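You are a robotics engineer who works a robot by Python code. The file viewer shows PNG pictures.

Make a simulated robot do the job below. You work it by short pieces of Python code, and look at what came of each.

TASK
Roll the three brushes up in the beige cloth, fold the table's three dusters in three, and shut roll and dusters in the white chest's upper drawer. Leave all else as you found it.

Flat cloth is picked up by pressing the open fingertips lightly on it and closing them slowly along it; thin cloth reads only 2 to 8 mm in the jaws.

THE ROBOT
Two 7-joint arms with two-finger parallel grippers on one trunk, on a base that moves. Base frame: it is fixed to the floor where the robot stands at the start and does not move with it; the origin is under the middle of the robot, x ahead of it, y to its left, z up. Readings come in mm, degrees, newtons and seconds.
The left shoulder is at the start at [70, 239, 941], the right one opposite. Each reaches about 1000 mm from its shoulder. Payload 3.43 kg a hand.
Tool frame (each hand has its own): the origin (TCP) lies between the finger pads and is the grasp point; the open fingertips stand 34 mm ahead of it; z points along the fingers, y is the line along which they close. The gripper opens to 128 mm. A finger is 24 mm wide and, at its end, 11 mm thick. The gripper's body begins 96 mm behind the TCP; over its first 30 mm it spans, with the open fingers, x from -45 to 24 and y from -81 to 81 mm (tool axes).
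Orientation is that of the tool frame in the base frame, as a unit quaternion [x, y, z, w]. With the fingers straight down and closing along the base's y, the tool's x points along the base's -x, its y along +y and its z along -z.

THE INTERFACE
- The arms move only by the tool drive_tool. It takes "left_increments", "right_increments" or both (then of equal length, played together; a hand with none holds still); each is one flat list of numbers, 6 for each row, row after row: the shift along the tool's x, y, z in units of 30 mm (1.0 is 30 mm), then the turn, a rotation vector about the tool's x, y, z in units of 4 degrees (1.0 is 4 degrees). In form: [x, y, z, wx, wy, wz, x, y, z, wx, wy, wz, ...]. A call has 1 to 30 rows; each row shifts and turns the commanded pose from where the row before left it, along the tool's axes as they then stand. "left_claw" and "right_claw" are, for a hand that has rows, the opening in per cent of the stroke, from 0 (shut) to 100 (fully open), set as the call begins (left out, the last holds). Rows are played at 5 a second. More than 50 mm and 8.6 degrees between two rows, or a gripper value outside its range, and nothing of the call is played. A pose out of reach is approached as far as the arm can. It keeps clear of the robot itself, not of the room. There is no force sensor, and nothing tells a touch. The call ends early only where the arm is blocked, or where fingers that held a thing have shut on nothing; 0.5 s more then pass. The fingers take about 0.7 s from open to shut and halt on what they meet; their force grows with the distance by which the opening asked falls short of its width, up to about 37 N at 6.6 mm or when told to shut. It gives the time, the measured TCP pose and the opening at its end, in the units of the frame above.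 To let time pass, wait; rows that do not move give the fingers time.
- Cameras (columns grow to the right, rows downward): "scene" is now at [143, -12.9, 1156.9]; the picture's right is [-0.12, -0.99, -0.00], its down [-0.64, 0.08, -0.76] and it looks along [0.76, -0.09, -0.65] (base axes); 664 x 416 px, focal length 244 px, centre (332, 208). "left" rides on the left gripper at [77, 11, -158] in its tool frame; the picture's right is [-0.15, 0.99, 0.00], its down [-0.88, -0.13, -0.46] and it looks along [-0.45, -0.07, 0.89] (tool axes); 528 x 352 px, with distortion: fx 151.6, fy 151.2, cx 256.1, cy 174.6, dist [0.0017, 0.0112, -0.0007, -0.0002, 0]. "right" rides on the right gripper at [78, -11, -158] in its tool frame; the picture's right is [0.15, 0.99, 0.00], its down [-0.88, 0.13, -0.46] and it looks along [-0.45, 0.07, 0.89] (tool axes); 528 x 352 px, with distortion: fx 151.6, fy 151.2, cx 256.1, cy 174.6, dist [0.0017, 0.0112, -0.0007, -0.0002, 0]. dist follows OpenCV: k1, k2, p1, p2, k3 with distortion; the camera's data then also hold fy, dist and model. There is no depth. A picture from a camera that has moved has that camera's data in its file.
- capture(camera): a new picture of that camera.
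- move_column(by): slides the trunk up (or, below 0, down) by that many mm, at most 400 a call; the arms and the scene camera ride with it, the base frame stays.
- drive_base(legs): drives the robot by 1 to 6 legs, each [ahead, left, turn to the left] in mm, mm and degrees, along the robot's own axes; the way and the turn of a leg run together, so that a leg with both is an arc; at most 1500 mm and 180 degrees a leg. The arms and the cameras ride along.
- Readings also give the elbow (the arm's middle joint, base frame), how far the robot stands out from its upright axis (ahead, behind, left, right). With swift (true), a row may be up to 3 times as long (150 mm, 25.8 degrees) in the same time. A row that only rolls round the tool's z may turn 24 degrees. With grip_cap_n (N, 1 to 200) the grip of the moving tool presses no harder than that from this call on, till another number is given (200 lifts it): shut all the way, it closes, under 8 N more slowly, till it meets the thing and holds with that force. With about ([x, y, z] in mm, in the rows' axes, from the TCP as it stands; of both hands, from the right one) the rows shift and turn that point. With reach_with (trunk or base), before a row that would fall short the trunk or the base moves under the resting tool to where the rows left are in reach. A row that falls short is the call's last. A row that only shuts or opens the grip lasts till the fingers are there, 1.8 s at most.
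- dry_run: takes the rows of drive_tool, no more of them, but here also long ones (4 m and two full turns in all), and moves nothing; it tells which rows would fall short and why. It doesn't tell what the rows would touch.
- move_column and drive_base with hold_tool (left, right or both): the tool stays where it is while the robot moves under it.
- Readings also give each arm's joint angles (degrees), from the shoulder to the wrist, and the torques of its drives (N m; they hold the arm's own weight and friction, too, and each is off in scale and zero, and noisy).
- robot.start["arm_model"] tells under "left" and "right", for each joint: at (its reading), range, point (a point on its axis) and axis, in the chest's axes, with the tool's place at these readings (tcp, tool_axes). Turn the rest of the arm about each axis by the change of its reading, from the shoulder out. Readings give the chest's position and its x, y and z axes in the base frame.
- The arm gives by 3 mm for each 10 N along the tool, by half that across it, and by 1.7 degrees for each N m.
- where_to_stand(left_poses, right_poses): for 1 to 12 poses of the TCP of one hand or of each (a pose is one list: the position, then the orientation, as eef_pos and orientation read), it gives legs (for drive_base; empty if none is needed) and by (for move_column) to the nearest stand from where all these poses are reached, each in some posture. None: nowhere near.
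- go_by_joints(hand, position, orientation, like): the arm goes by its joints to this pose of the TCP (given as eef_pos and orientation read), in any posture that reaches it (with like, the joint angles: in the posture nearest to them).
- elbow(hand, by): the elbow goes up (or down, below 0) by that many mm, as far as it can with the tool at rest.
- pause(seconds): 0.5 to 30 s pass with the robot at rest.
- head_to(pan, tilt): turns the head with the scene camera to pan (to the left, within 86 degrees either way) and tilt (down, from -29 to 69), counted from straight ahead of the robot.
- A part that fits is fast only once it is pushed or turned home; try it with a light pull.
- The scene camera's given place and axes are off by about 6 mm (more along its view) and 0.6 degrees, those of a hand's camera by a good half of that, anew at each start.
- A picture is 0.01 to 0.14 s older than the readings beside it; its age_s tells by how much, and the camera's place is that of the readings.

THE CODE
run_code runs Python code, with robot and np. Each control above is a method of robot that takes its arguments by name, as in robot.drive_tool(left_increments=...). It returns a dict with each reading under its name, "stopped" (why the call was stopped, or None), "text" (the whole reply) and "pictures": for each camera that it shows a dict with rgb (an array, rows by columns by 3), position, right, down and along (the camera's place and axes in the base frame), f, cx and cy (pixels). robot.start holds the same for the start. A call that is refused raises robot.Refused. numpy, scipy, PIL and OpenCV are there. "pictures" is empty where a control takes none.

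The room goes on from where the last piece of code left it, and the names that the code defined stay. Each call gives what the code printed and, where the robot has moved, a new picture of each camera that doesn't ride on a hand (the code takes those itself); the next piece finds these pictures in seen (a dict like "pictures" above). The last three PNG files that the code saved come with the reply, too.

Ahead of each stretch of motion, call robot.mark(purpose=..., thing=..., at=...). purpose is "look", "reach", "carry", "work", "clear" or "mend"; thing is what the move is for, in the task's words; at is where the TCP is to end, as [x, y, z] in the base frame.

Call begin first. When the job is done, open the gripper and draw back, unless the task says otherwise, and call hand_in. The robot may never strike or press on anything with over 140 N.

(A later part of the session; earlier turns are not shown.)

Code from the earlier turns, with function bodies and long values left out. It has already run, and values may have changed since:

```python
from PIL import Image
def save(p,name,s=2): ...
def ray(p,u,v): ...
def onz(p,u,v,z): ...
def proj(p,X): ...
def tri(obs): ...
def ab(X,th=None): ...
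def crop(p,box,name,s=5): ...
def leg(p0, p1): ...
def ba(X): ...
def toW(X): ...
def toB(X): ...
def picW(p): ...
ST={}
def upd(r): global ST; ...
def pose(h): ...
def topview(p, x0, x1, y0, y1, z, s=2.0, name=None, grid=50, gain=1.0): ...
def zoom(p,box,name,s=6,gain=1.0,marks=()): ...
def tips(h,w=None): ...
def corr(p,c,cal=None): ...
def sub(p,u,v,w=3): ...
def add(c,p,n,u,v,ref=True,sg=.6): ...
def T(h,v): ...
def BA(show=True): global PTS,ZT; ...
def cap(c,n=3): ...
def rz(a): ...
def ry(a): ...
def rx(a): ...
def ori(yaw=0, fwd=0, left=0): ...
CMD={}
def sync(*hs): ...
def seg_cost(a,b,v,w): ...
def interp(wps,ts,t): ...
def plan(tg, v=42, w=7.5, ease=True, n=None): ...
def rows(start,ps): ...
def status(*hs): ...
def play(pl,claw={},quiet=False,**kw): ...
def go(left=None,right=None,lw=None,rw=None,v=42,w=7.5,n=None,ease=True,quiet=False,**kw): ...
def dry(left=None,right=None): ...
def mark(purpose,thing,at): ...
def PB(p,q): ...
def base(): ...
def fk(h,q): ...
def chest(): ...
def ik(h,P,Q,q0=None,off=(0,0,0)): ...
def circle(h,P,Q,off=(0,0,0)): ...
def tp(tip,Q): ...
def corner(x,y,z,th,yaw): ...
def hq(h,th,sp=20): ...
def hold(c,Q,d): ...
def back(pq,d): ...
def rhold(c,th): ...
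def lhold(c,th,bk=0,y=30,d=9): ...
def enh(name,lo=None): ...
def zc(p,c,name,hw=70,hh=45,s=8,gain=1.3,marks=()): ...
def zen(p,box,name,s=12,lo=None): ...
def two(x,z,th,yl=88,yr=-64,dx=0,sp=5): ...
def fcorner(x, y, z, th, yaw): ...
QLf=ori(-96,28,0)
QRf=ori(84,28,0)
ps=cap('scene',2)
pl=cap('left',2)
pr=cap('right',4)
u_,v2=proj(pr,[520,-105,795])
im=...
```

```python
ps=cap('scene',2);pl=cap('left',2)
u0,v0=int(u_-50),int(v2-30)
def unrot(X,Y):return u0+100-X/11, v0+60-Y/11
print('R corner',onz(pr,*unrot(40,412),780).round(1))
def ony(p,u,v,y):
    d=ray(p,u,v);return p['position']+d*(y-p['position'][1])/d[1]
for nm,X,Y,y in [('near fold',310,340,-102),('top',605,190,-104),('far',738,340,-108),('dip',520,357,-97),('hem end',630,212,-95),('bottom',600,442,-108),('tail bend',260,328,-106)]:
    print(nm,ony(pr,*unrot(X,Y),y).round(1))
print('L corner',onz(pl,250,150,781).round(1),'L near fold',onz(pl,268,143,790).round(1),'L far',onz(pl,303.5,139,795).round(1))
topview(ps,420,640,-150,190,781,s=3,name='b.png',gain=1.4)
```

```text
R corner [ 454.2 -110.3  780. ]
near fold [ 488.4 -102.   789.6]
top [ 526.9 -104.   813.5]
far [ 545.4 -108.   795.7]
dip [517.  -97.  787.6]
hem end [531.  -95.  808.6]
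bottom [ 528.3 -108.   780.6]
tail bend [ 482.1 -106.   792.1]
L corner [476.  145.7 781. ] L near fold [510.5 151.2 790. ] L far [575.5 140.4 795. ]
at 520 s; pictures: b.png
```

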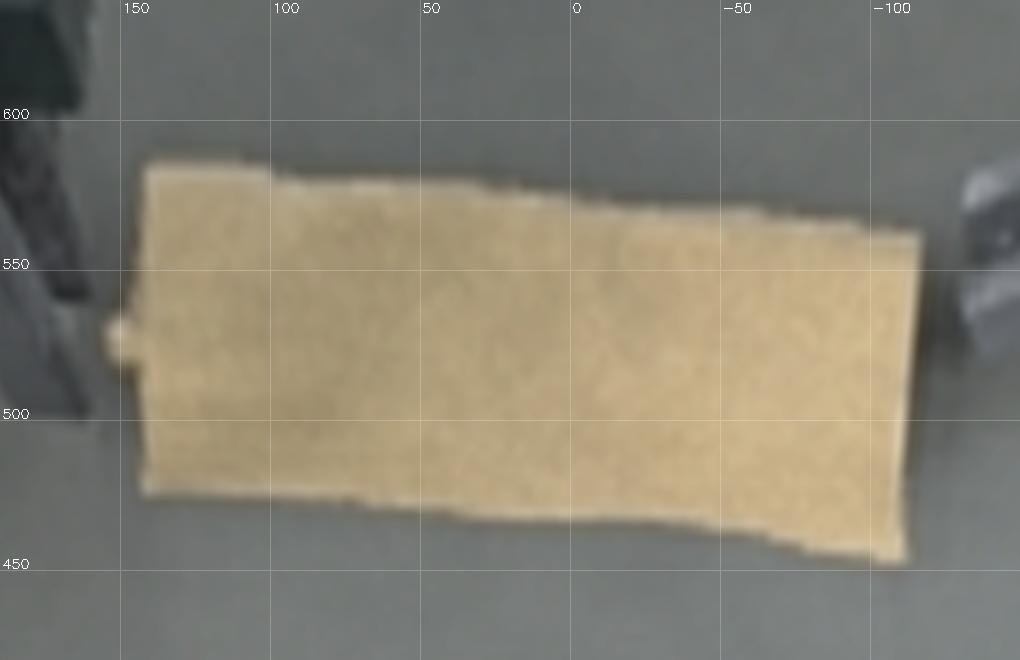

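```python
mark('reach','beige cloth, tail corners',[478,15,814])
QLy=ori(-185,8,0);QRy=ori(175,8,0)
Lp=np.array([489,131,778.8]);Rp=np.array([468,-99,778.8])
Ls=[tp([478,142,850],ori(-140,8,0)),tp(Lp+[0,0,45],QLy),tp(Lp+[0,0,28],QLy)]
Rs=[tp([490,-118,842],ori(130,4,28)),tp(Rp+[0,0,45],QRy),tp(Rp+[0,0,28],QRy)]
dry(left=Ls,right=Rs)
```

```text
every row is in reach
at 520 s; pictures: scene
```

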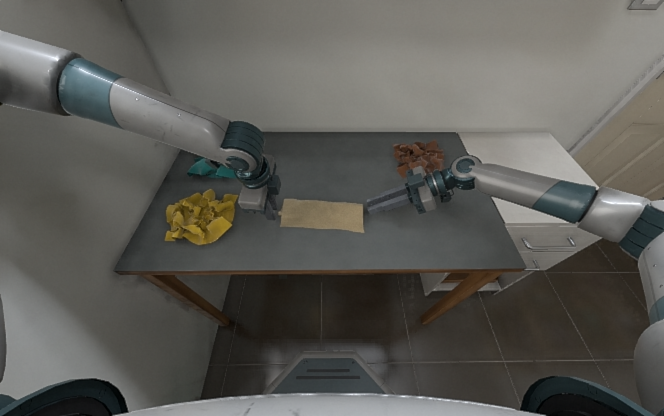

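```python
go(left=Ls+[tp(Lp,QLy)],right=Rs+[tp(Rp,QRy)],lw=42,rw=42,v=25,w=7.5)
pr=cap('right',1);pl=cap('left',1)
zc(pr,Rp,'a.png',hw=70,hh=50,s=7)
zc(pl,Lp,'c.png',hw=70,hh=50,s=7,gain=1.6)
```

```text
left P [484.  131.5 816.7] err [-0.3  0.5  4.2] ang 0.4 w 41.5 q [  95   28 -124  113   71  -59  -94] elb [ 396.  416. 1230.]
right P [461.4 -98.  815.3] err [-1.8  1.   2.8] ang 0.3 w 41.9 q [  86   27 -113  114   67  -69  -82] elb [ 395. -411. 1176.]
at 524 s; pictures: scene, a.png, c.png
```

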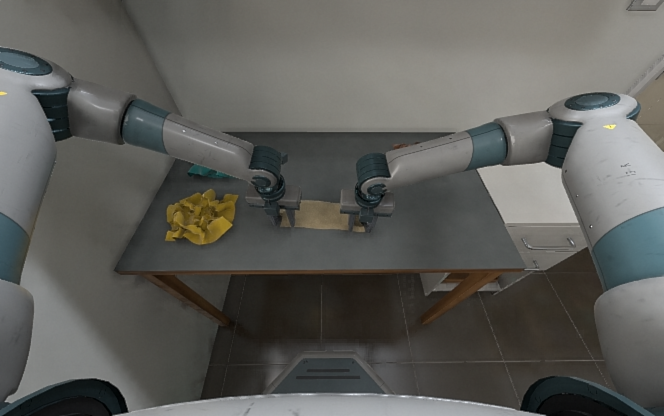

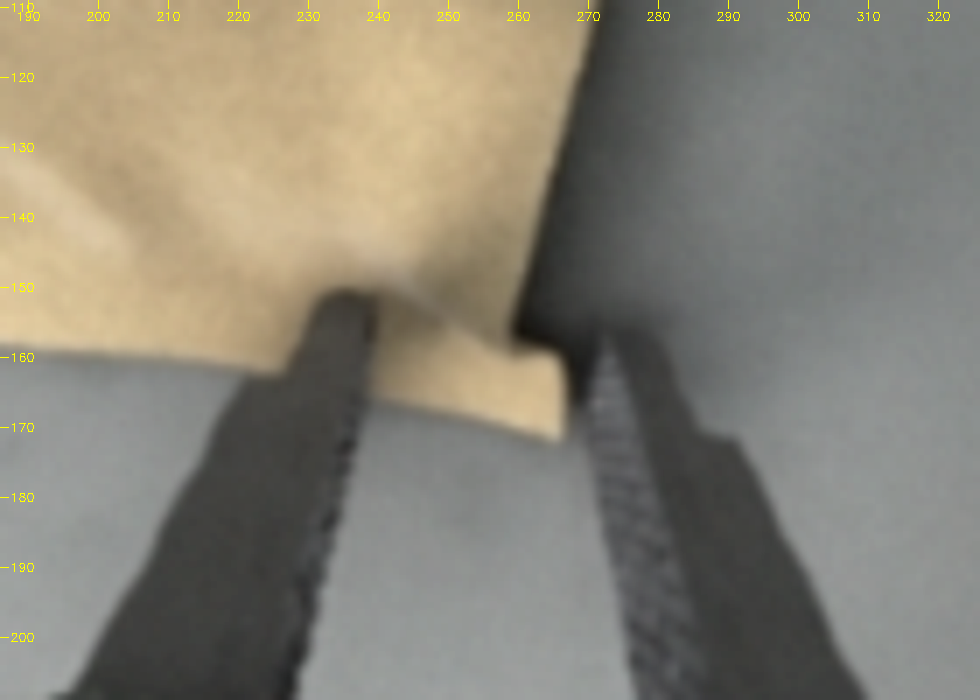

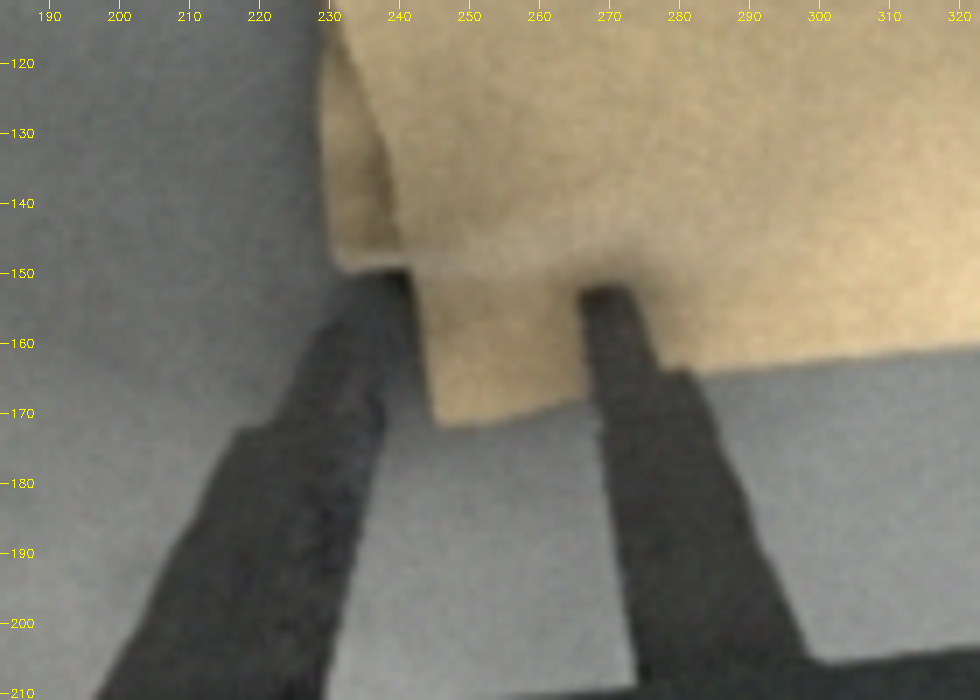

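```python
QLy2=ori(-185,6,-4);QRy2=ori(175,6,4)
go(left=[tp([489,130,779.6],QLy2)],right=[tp([468,-98,779.2],QRy2)],n=1,quiet=True)
go(left=[tp([488.5,123,780],QLy2)],right=[tp([468.5,-91,779.6],QRy2)],lw=24,rw=24,n=2,quiet=True,grip_cap_n=15)
go(left=[tp([488,114,780.8],QLy2)],right=[tp([469,-82,780.4],QRy2)],lw=0,rw=0,n=3,grip_cap_n=25)
pr=cap('right',1);pl=cap('left',1)
zc(pr,Rp+[0,15,0],'a.png',hw=70,hh=50,s=7)
zc(pl,Lp-[0,15,0],'c.png',hw=70,hh=50,s=7,gain=1.6)
```

```text
left P [484.6 118.1 816.4] err [0.1 1.7 1.9] ang 0.5 w 0.6 q [  94   29 -123  112   74  -56  -97] elb [ 396.  418. 1224.]
right P [463.8 -85.2 819. ] err [-1.6 -0.8  4.9] ang 0.2 w 4.5 q [  86   28 -111  113   70  -66  -85] elb [ 393. -416. 1173.]
at 527 s; pictures: scene, a.png, c.png
```

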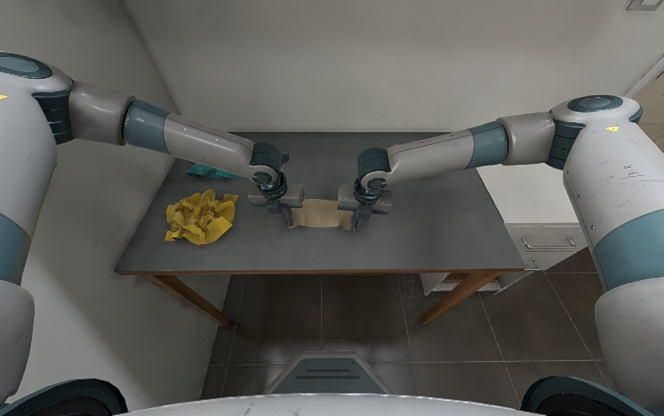

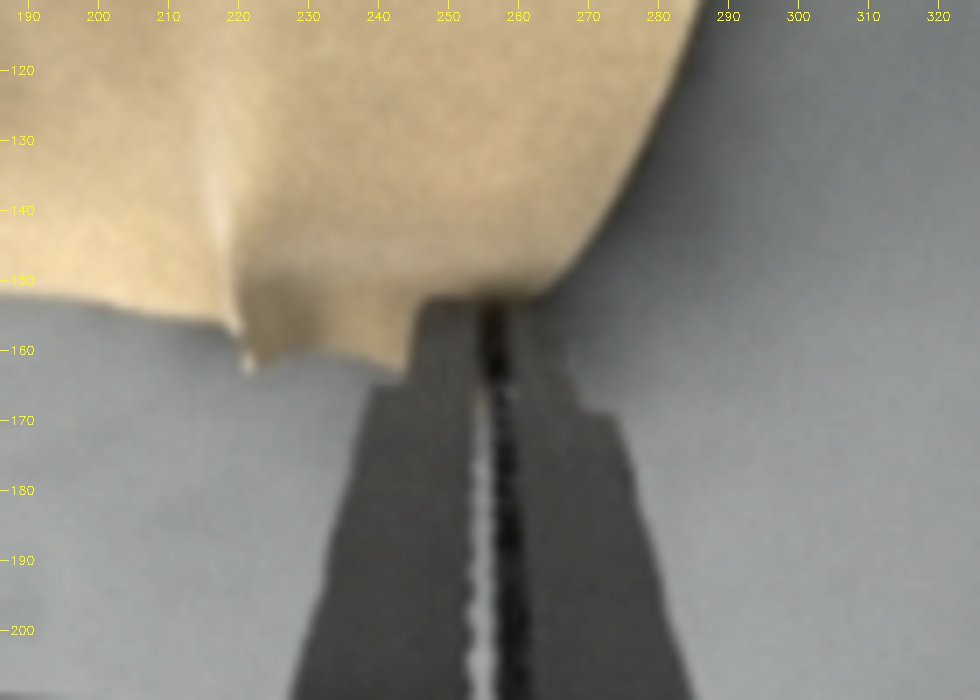

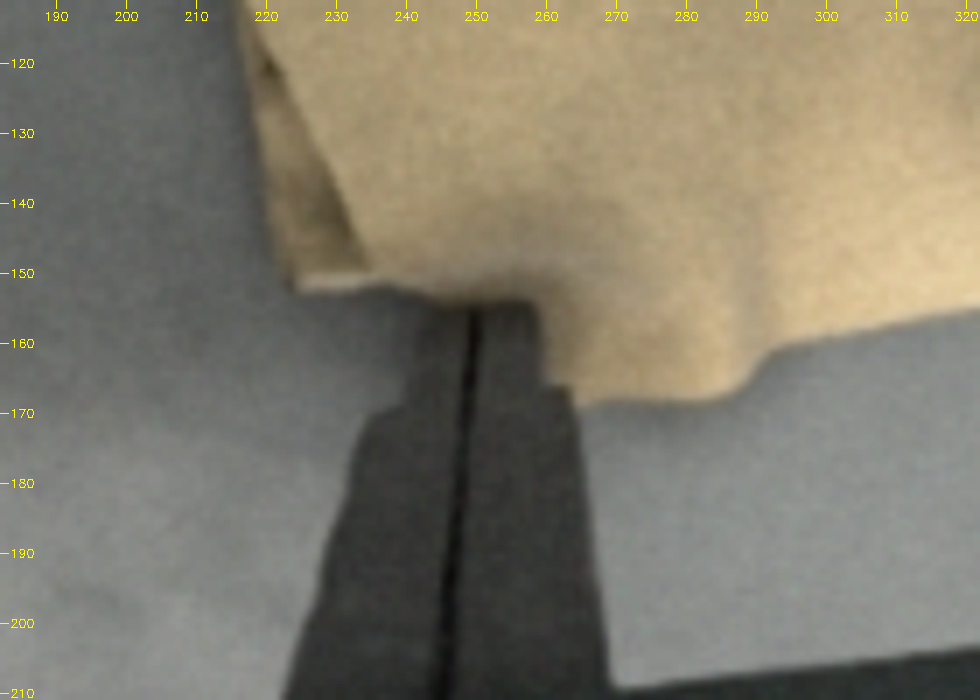

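```python
go(left=[tp([488,117,797],QLy2)],right=[tp([469,-85,797],QRy2)],n=4)
pr=cap('right',2);pl=cap('left',2);ps=cap('scene',2)
zc(pr,Rp+[0,15,0],'a.png',hw=70,hh=50,s=7)
zc(pl,Lp-[0,15,0],'c.png',hw=70,hh=50,s=7,gain=1.6)
topview(ps,420,640,-150,190,785,s=3,name='b.png',gain=1.4)
```

```text
left P [484.4 120.2 830. ] err [-0.   0.8 -0.7] ang 0.2 w 0.3 q [  95   30 -122  113   75  -57  -98] elb [ 393.  423. 1234.]
right P [464.4 -86.2 831.7] err [-1.1  1.2  1. ] ang 0.3 w 1.6 q [  87   28 -110  114   72  -67  -85] elb [ 393. -419. 1182.]
at 529 s; pictures: scene, a.png, c.png, b.png
```

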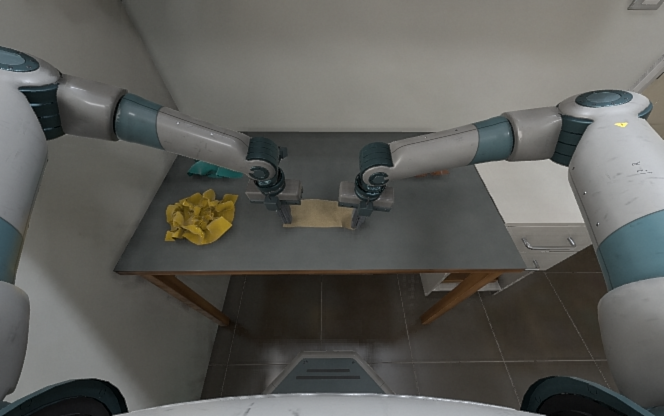

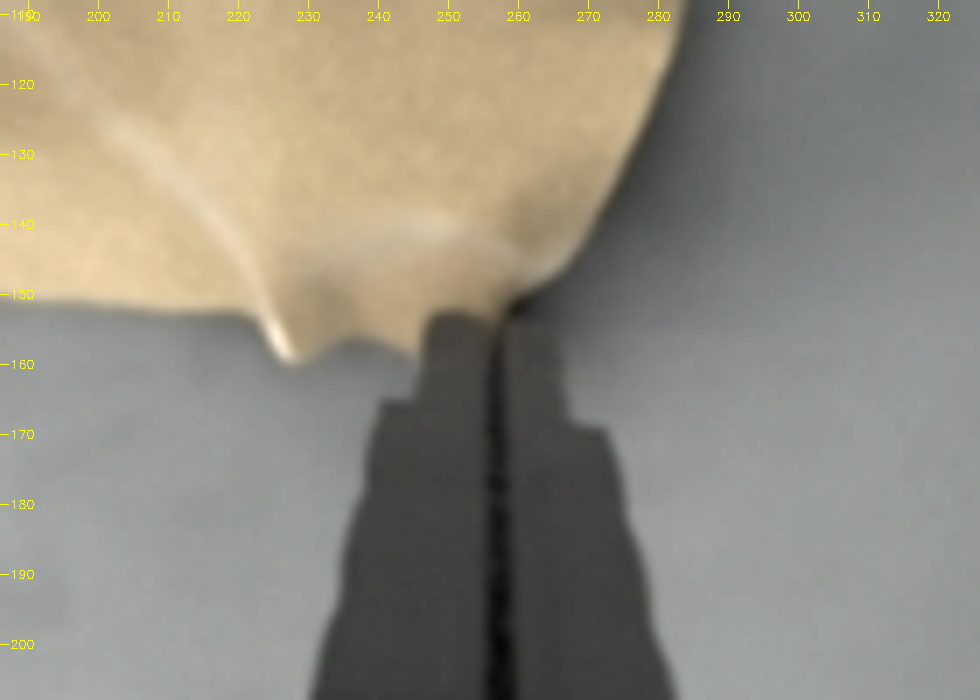

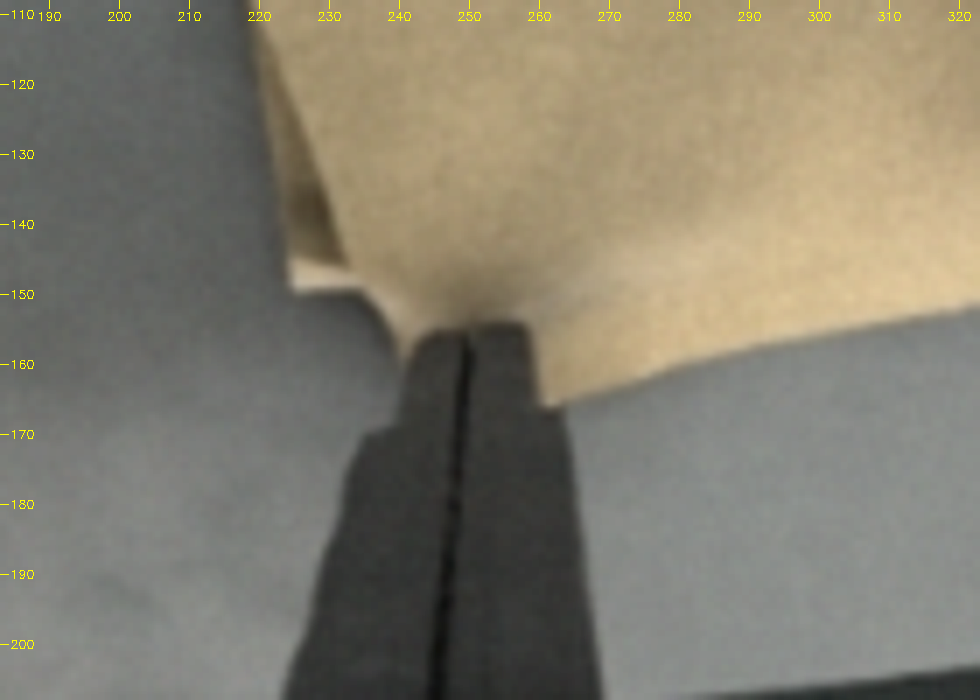

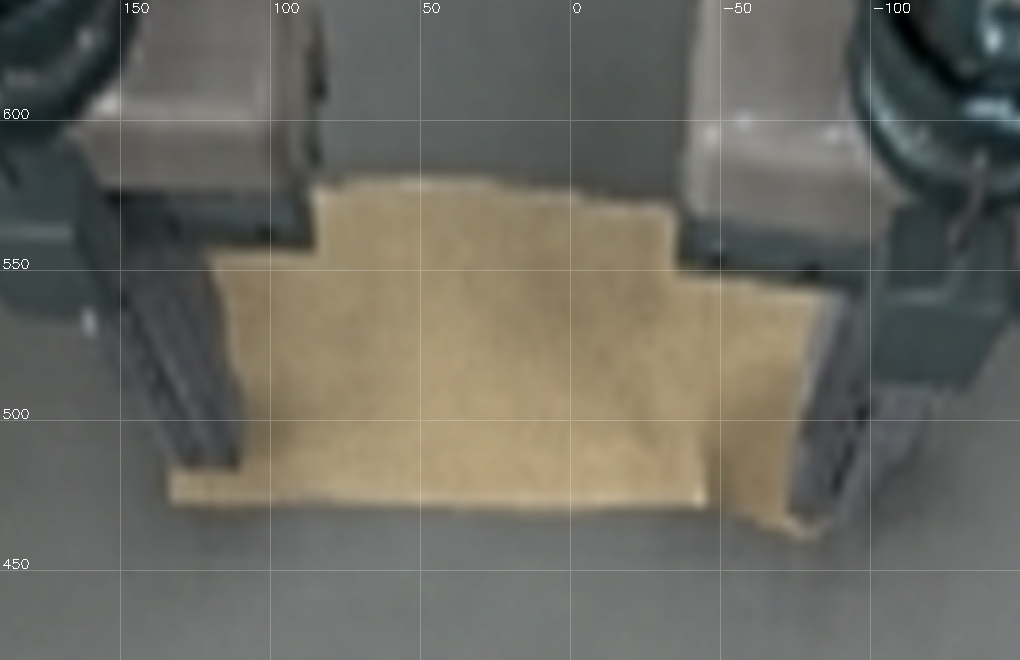

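```python
mark('mend','beige cloth, left tail corner',[486,100,814])
QLy3=ori(-184,4,0)
go(left=[tp([486,102,795],QLy3),tp([486,99,779.2],QLy3)],lw=50,n=5)
go(left=[CMD['left']],lw=25,n=1,quiet=True,grip_cap_n=15)
go(left=[tp([486,99,780],QLy3)],lw=0,n=3,grip_cap_n=25)
pl=cap('left',1)
zc(pl,[486,100,780],'c.png',hw=70,hh=50,s=7,gain=1.6)
```

```text
left P [483.4 100.1 816. ] err [-0.2  1.1  2.9] ang 0.2 w 50.4 q [  94   24 -122  109   78  -60  -96] elb [ 409.  385. 1225.]
STOPPED stopped in row 1 (left hand): the held thing left the tool; the commanded pose is now the measured one
left P [484.2  99.5 816.2] err [0.5 0.5 3.1] ang 0.3 w 24.0 q [  94   24 -122  109   78  -60  -96] elb [ 409.  385. 1225.]
Traceback (most recent call last):
  File "code191", line 4, in <module>
    go(left=[CMD['left']],lw=25,n=1,quiet=True,grip_cap_n=15)
    ~~^^^^^^^^^^^^^^^^^^^^^^^^^^^^^^^^^^^^^^^^^^^^^^^^^^^^^^^
  File "code12", line 63, in go
    return play(plan(tg,v,w,ease,n),cl,quiet,**kw)
  File "code12", line 53, in play
    print('STOPPED',r['stopped']);status(*pl);sync(*pl);raise RuntimeError('stopped')
                                                        ^^^^^^^^^^^^^^^^^^^^^^^^^^^^^
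RuntimeError: stopped
at 532 s; pictures: scene
```

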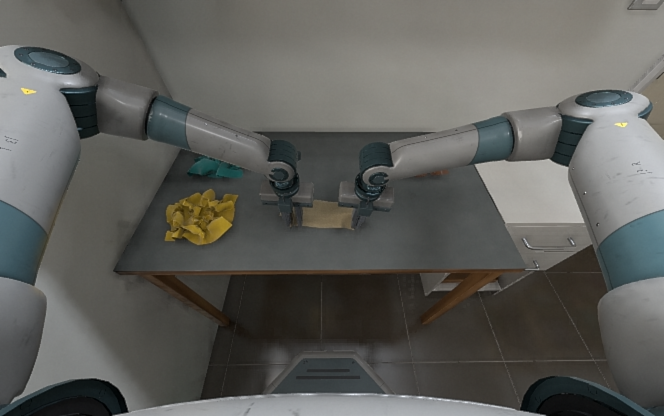

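```python
pl=cap('left',2)
zc(pl,[486,100,780],'c.png',hw=70,hh=50,s=7,gain=1.6)
```

```text
at 532 s; pictures: c.png
```

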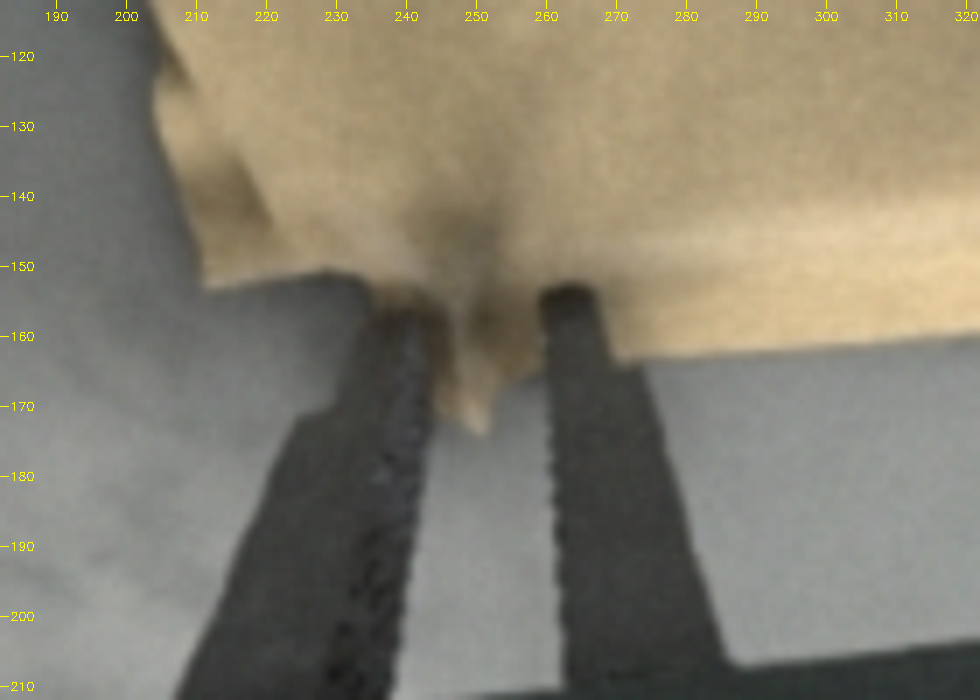

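```python
go(left=[tp([486,99,780.5],QLy3)],lw=0,n=3,grip_cap_n=25)
if ST['left_grip_width']>1.2:
    mark('work','roll brushes in beige cloth',[450,10,885])
    QLq=ori(-185,15,0);QRq=ori(175,15,0)
    go(left=[tp([488,102,815],QLy3),tp([490,106,843],ori(-185,10,0)),tp([472,108,853],QLq)],right=[tp([469,-87,818],QRy2),tp([470,-89,845],ori(175,10,0)),tp([452,-89,855],QRq)],v=14,w=4)
pr=cap('right',2);pl=cap('left',2);ps=cap('scene',2)
topview(pr,420,620,-140,60,800,s=4,name='a.png',gain=1.2,grid=25)
zc(ps,[520,20,800],'b.png',hw=60,hh=38,s=9,gain=1.6)
topview(pl,420,620,-20,180,800,s=4,name='c.png',gain=1.4,grid=25)
```

```text
left P [484.1  99.2 816.1] err [0.5 0.2 1.7] ang 0.1 w 1.9 q [  94   24 -122  109   78  -60  -96] elb [ 409.  387. 1225.]
left P [463.2 108.2 885.4] err [ 0.   0.2 -0.4] ang 0.3 w 2.1 q [ 101   27 -122  124   66  -66  -82] elb [ 396.  407. 1273.]
right P [442.5 -87.1 888.5] err [-0.7  1.9  0.7] ang 0.5 w 1.6 q [  92   27 -110  125   65  -76  -72] elb [ 399. -409. 1220.]
at 536 s; pictures: scene, a.png, b.png, c.png
```

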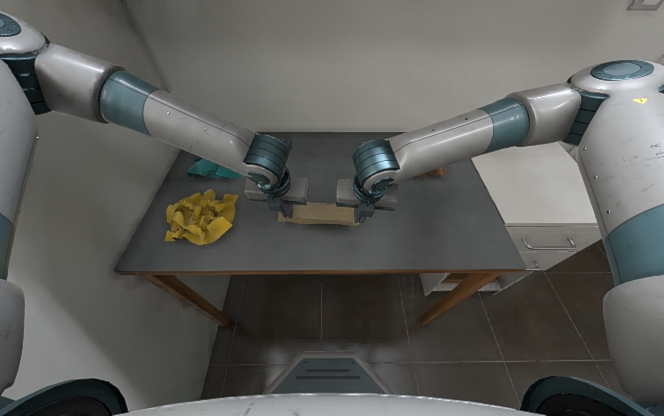

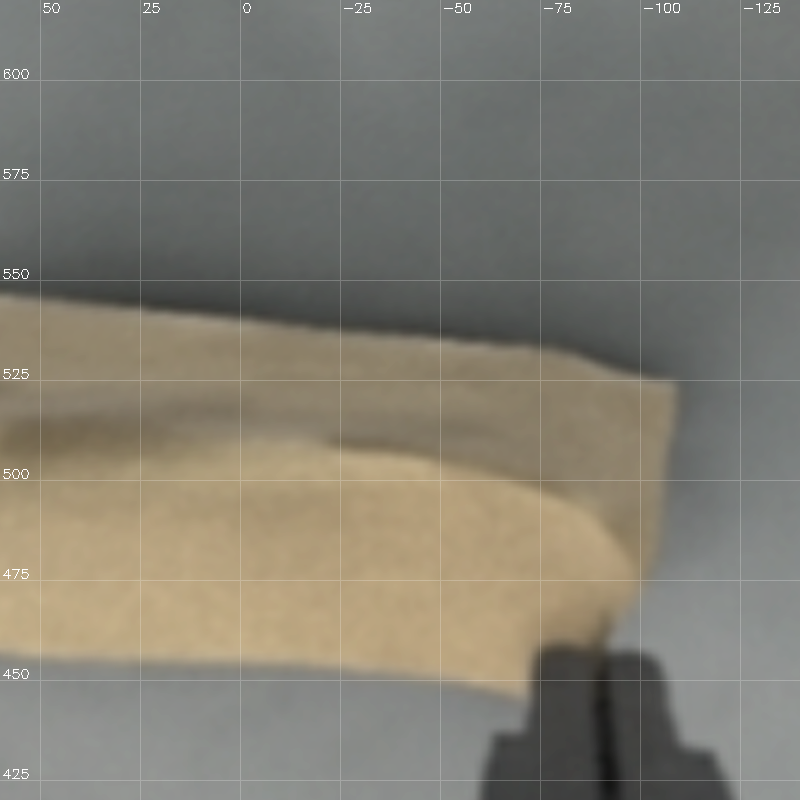

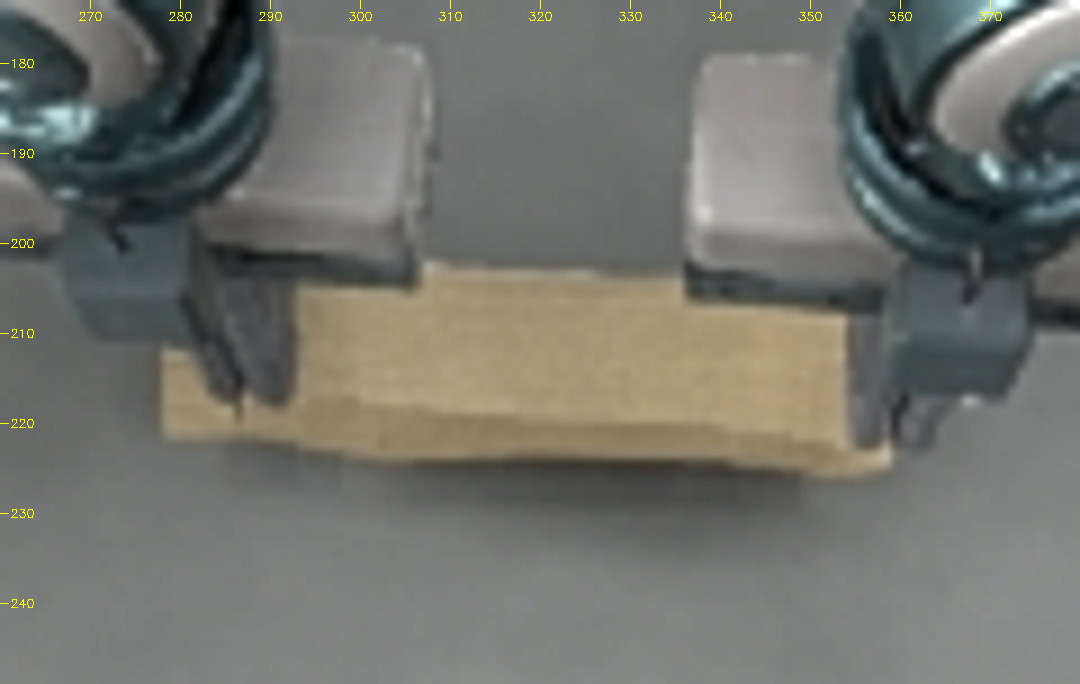

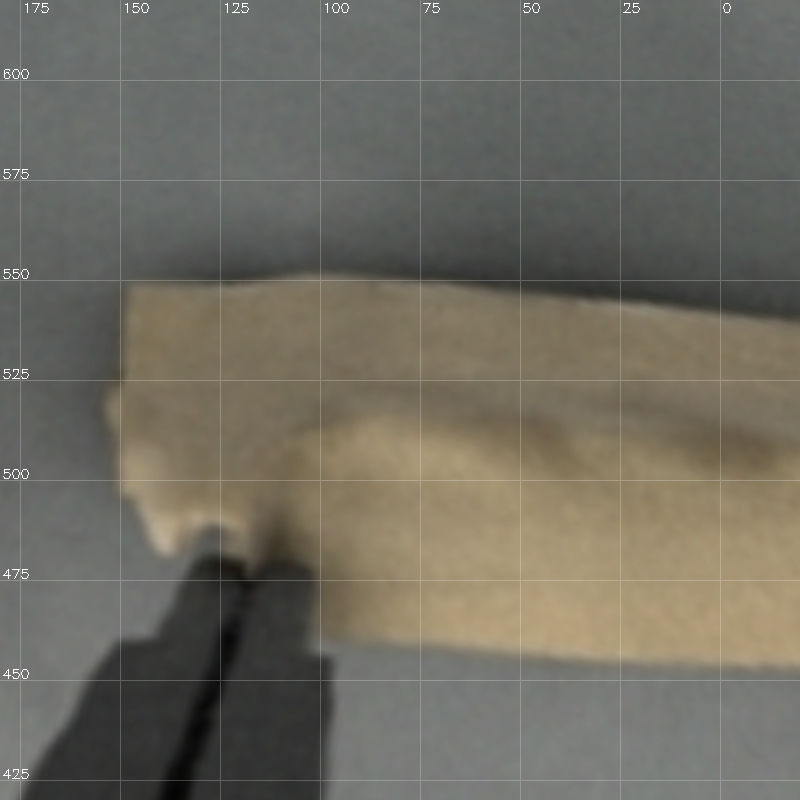

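```python
go(left=[tp([500,105,880],ori(-185,10,0)),tp([538,101,888],ori(-185,0,0))],right=[tp([480,-91,882],ori(175,10,0)),tp([518,-95,890],ori(175,0,0))],v=18,w=5)
pr=cap('right',2);pl=cap('left',2);ps=cap('scene',3)
topview(pr,440,640,-140,60,795,s=4,name='a.png',gain=1.2,grid=25)
zc(ps,[520,20,800],'b.png',hw=60,hh=38,s=9,gain=1.6)
topview(pl,440,640,-20,180,795,s=4,name='c.png',gain=1.4,grid=25)
```

```text
left P [536.8 100.5 921.9] err [-1.2 -0.5 -0.1] ang 0.5 w 2.1 q [ 102   24 -117  100   97  -67 -113] elb [ 403.  387. 1287.]
right P [516.8 -93.7 924.7] err [-1.2  1.3  0.7] ang 0.2 w 1.6 q [  95   26 -105  103   91  -76  -99] elb [ 400. -402. 1243.]
at 538 s; pictures: scene, a.png, b.png, c.png
```

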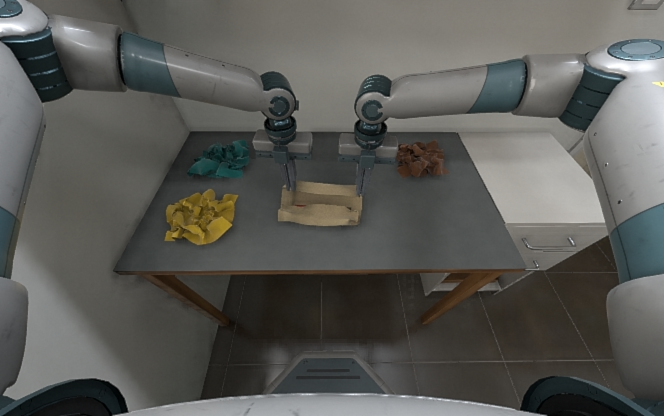

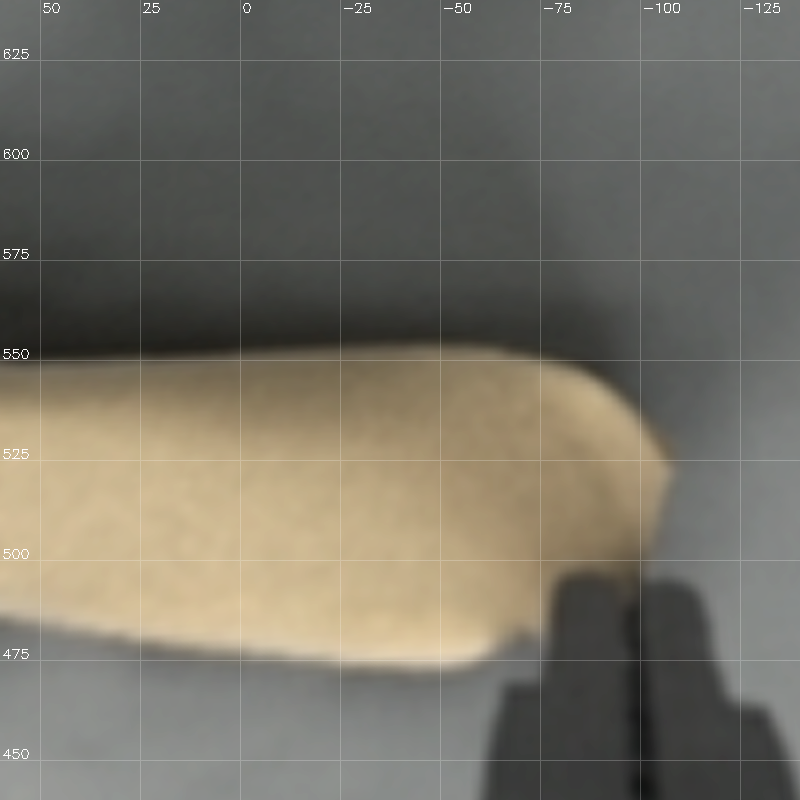

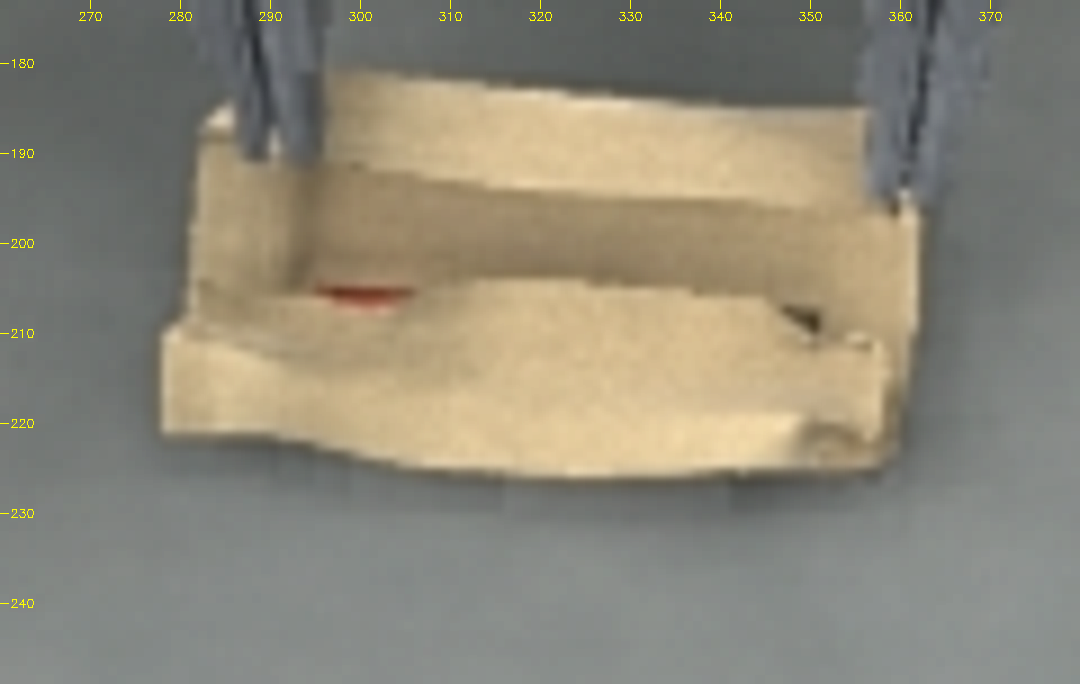

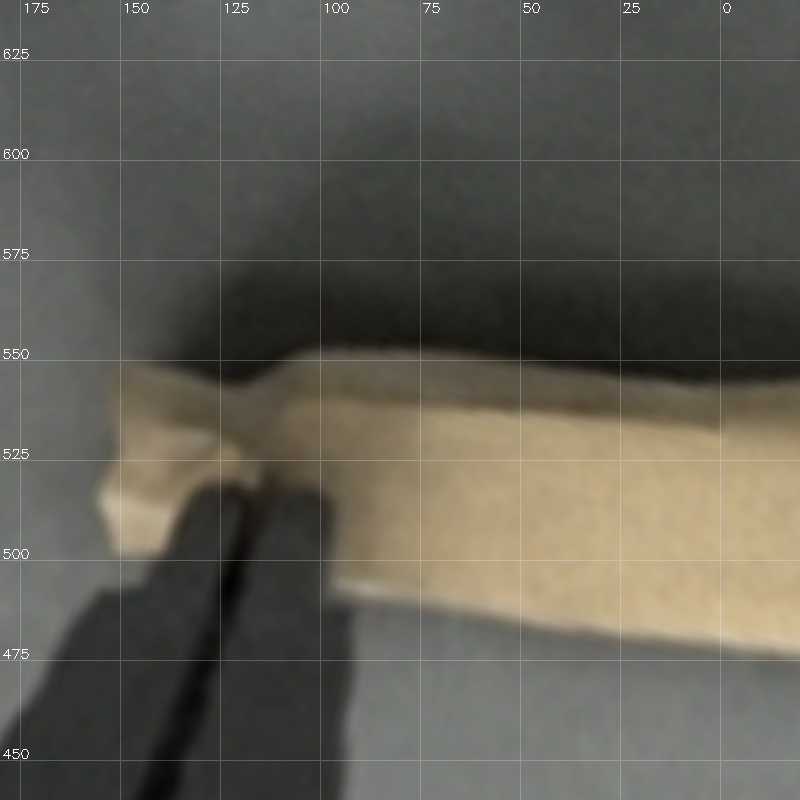

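```python
QLq=ori(-185,18,0);QRq=ori(175,18,0)
go(left=[tp([503,104,882],ori(-185,6,0)),tp([474,107,854],ori(-185,12,0)),tp([459,108,821],QLq),tp([459,108,788],QLq)],
   right=[tp([484,-91,882],ori(175,6,0)),tp([454,-88,854],ori(175,12,0)),tp([439,-87,821],QRq),tp([439,-87,788],QRq)],v=18,w=5)
pr=cap('right',2);pl=cap('left',2);ps=cap('scene',2)
topview(pr,400,600,-140,60,795,s=4,name='a.png',gain=1.2,grid=25)
zc(ps,[490,20,800],'b.png',hw=60,hh=38,s=9,gain=1.6)
topview(pl,400,600,-20,180,795,s=4,name='c.png',gain=1.4,grid=25)
```

```text
left P [448.  108.2 820.1] err [-0.5  0.2 -0.2] ang 0.2 w 2.1 q [  94   25 -126  124   52  -66  -73] elb [ 406.  395. 1222.]
right P [426.8 -85.4 823.4] err [-1.7  1.6  3.1] ang 0.5 w 1.6 q [  86   25 -116  126   53  -76  -65] elb [ 402. -396. 1173.]
at 540 s; pictures: scene, a.png, b.png, c.png
```

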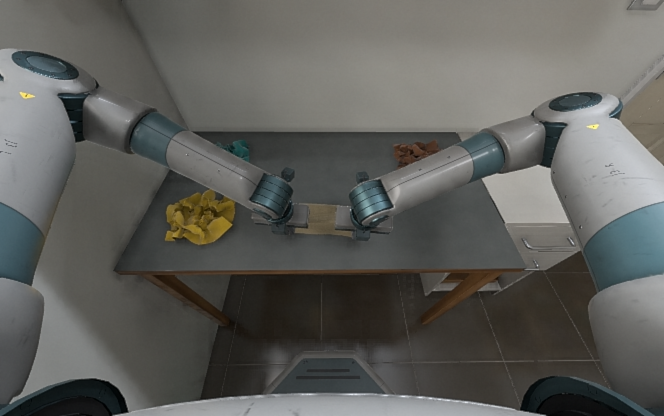

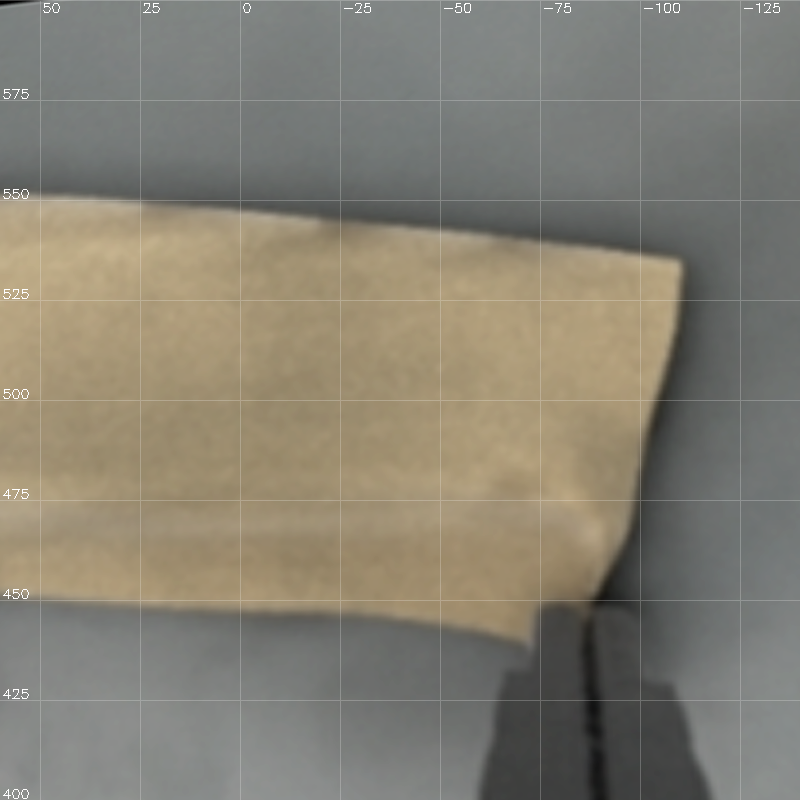

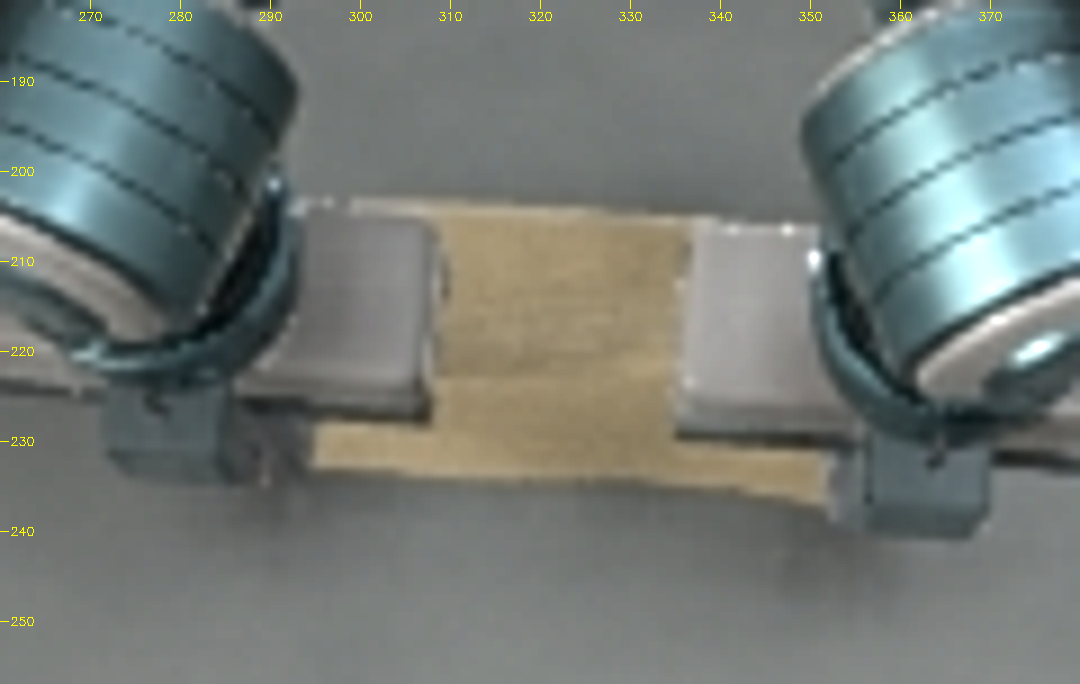

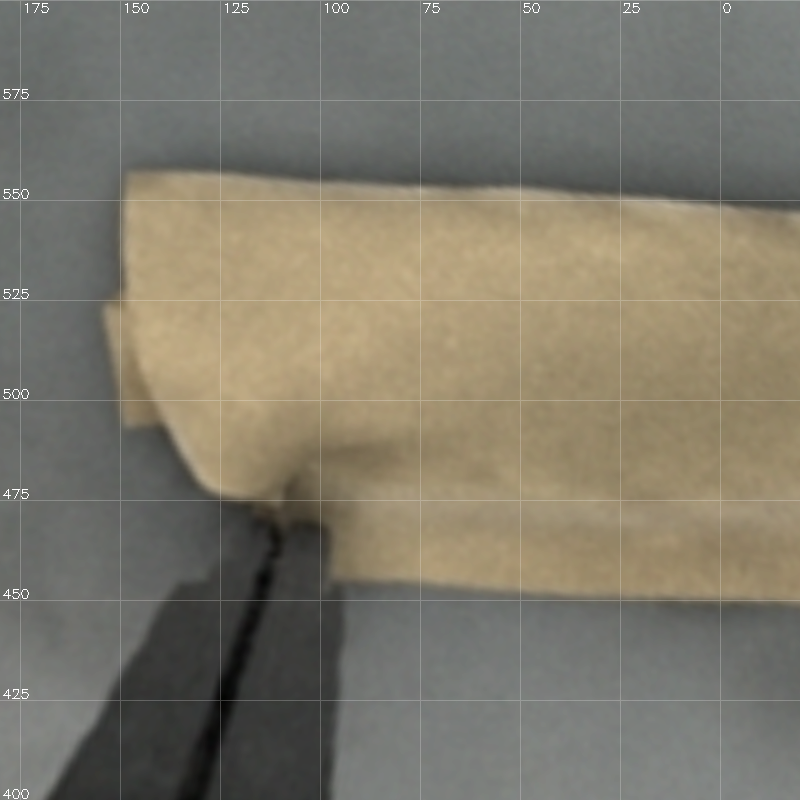

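```python
QLq=ori(-185,14,0);QRq=ori(175,14,0)
Ls=[tp([461,108,822],QLq),tp([468,108,848],QLq),tp([453,109,858],QLq),tp([439,110,866],QLq)]
Rs=[tp([443,-86,822],QRq),tp([450,-86,849],QRq),tp([435,-85,859],QRq),tp([421,-84,867],QRq)]
dry(left=Ls+[tp([424,111,787],QLq)],right=Rs+[tp([406,-83,787],QRq)])
go(left=Ls,right=Rs,v=12,w=4)
pr=cap('right',2);pl=cap('left',2);ps=cap('scene',3)
topview(pr,400,600,-140,60,795,s=4,name='a.png',gain=1.2,grid=25)
zc(ps,[490,20,800],'b.png',hw=60,hh=38,s=9,gain=1.6)
topview(pl,400,600,-20,180,795,s=4,name='c.png',gain=1.4,grid=25)
```

```text
every row is in reach
left P [430.5 110.1 898.5] err [-0.3  0.1 -0.5] ang 0.2 w 2.1 q [ 103   27 -122  130   67  -66  -77] elb [ 394.  406. 1290.]
right P [412.3 -83.  901. ] err [-0.4  1.   1. ] ang 0.3 w 1.6 q [  94   26 -110  130   67  -78  -67] elb [ 400. -402. 1231.]
at 543 s; pictures: scene, a.png, b.png, c.png
```

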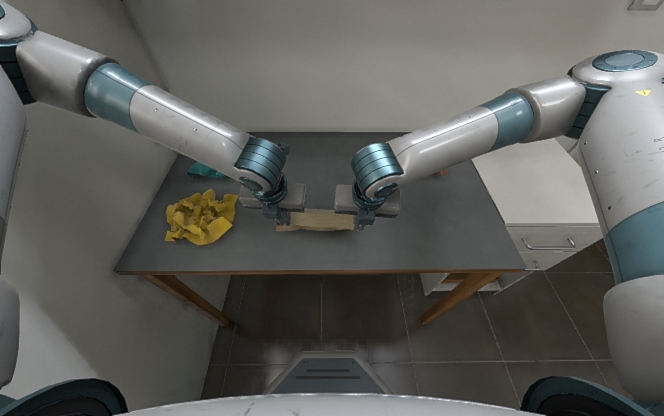

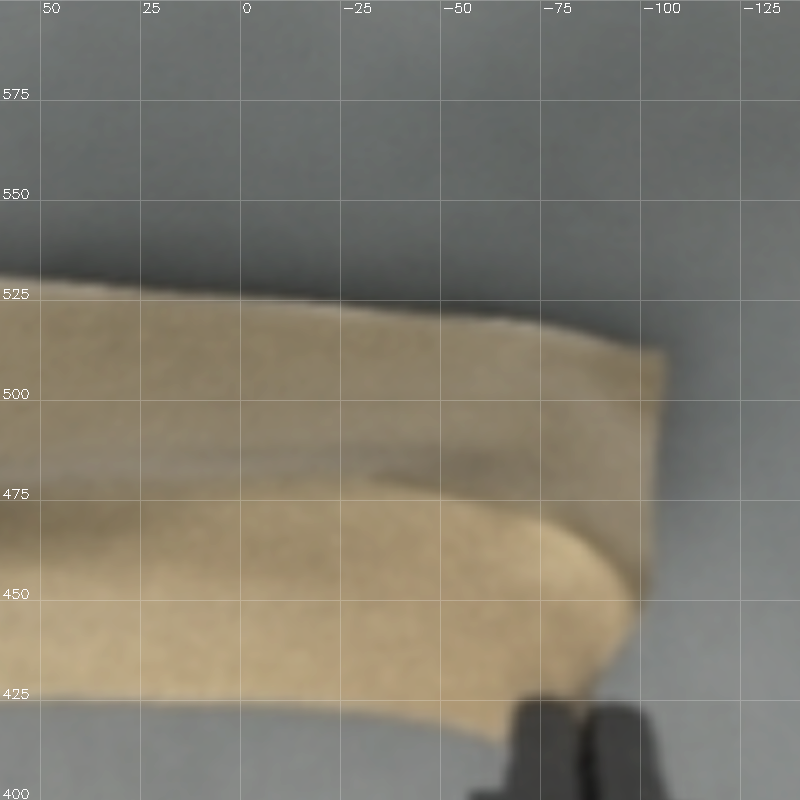

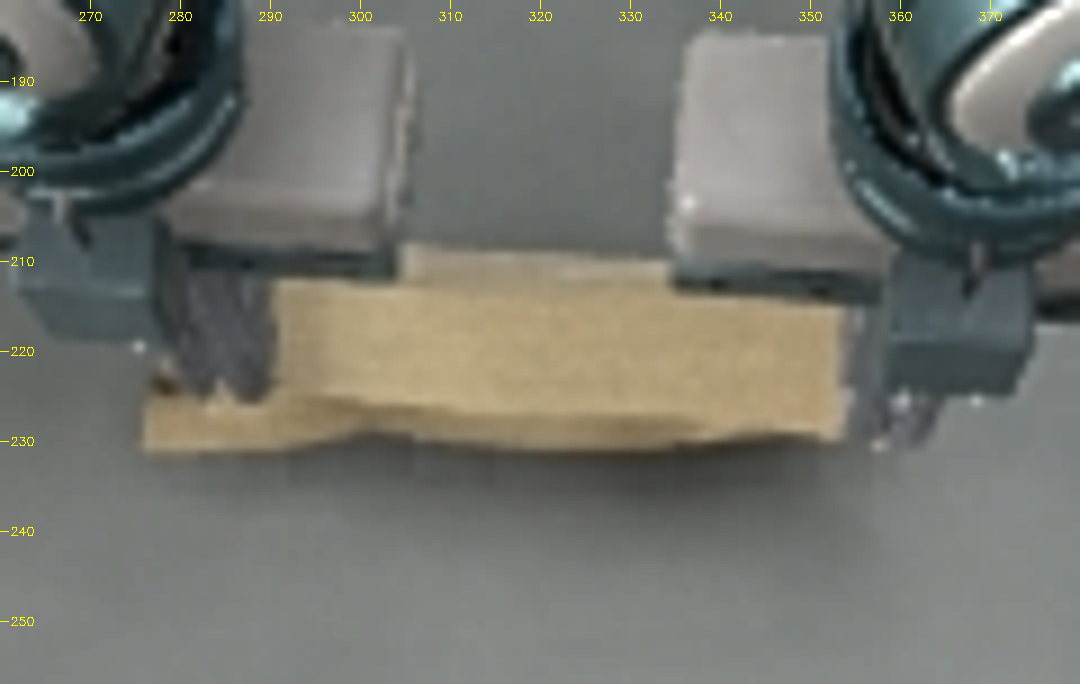

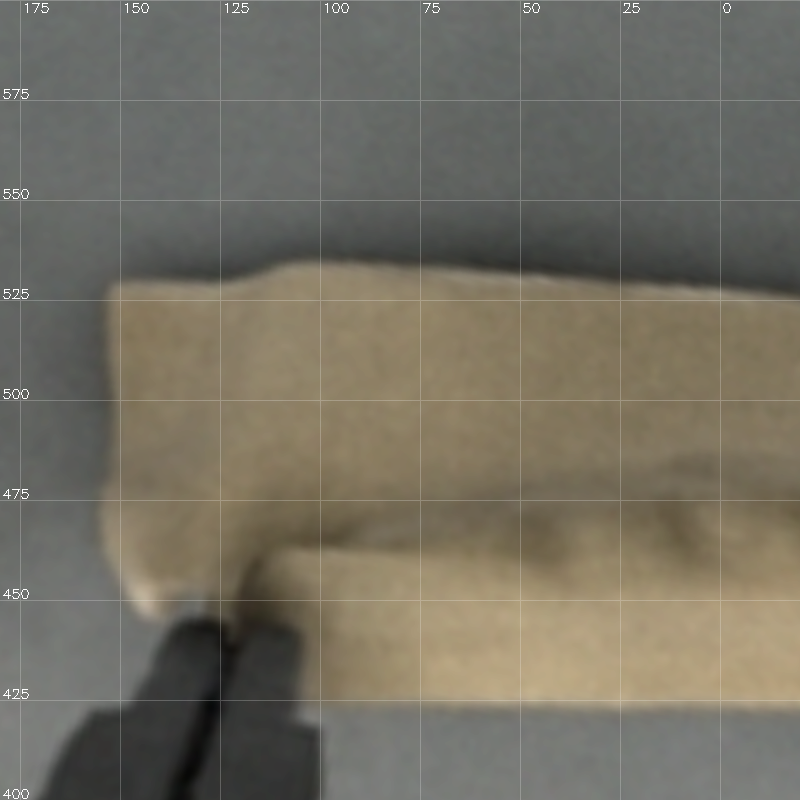

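```python
QLq=ori(-185,16,0);QRq=ori(175,16,0)
Ls=[tp([420,111,841],QLq),tp([416,111,812],QLq),tp([417,111,789],QLq)]
Rs=[tp([402,-83,842],QRq),tp([398,-83,812],QRq),tp([399,-83,790],QRq)]
go(left=Ls,right=Rs,v=14,w=4)
pr=cap('right',2);pl=cap('left',2);ps=cap('scene',3)
topview(pr,380,580,-140,60,795,s=4,name='a.png',gain=1.2,grid=25)
zc(ps,[470,20,800],'b.png',hw=60,hh=38,s=9,gain=1.6)
topview(pl,380,580,-20,180,795,s=4,name='c.png',gain=1.4,grid=25)
```

```text
left P [407.  111.7 820.6] err [-0.6  0.7 -1.1] ang 0.3 w 2.1 q [  93   25 -126  130   52  -68  -69] elb [ 405.  395. 1219.]
right P [388.6 -81.2 824.5] err [-1.   1.8  1.8] ang 0.3 w 1.6 q [  85   24 -116  130   53  -79  -60] elb [ 403. -389. 1166.]
at 545 s; pictures: scene, a.png, b.png, c.png
```

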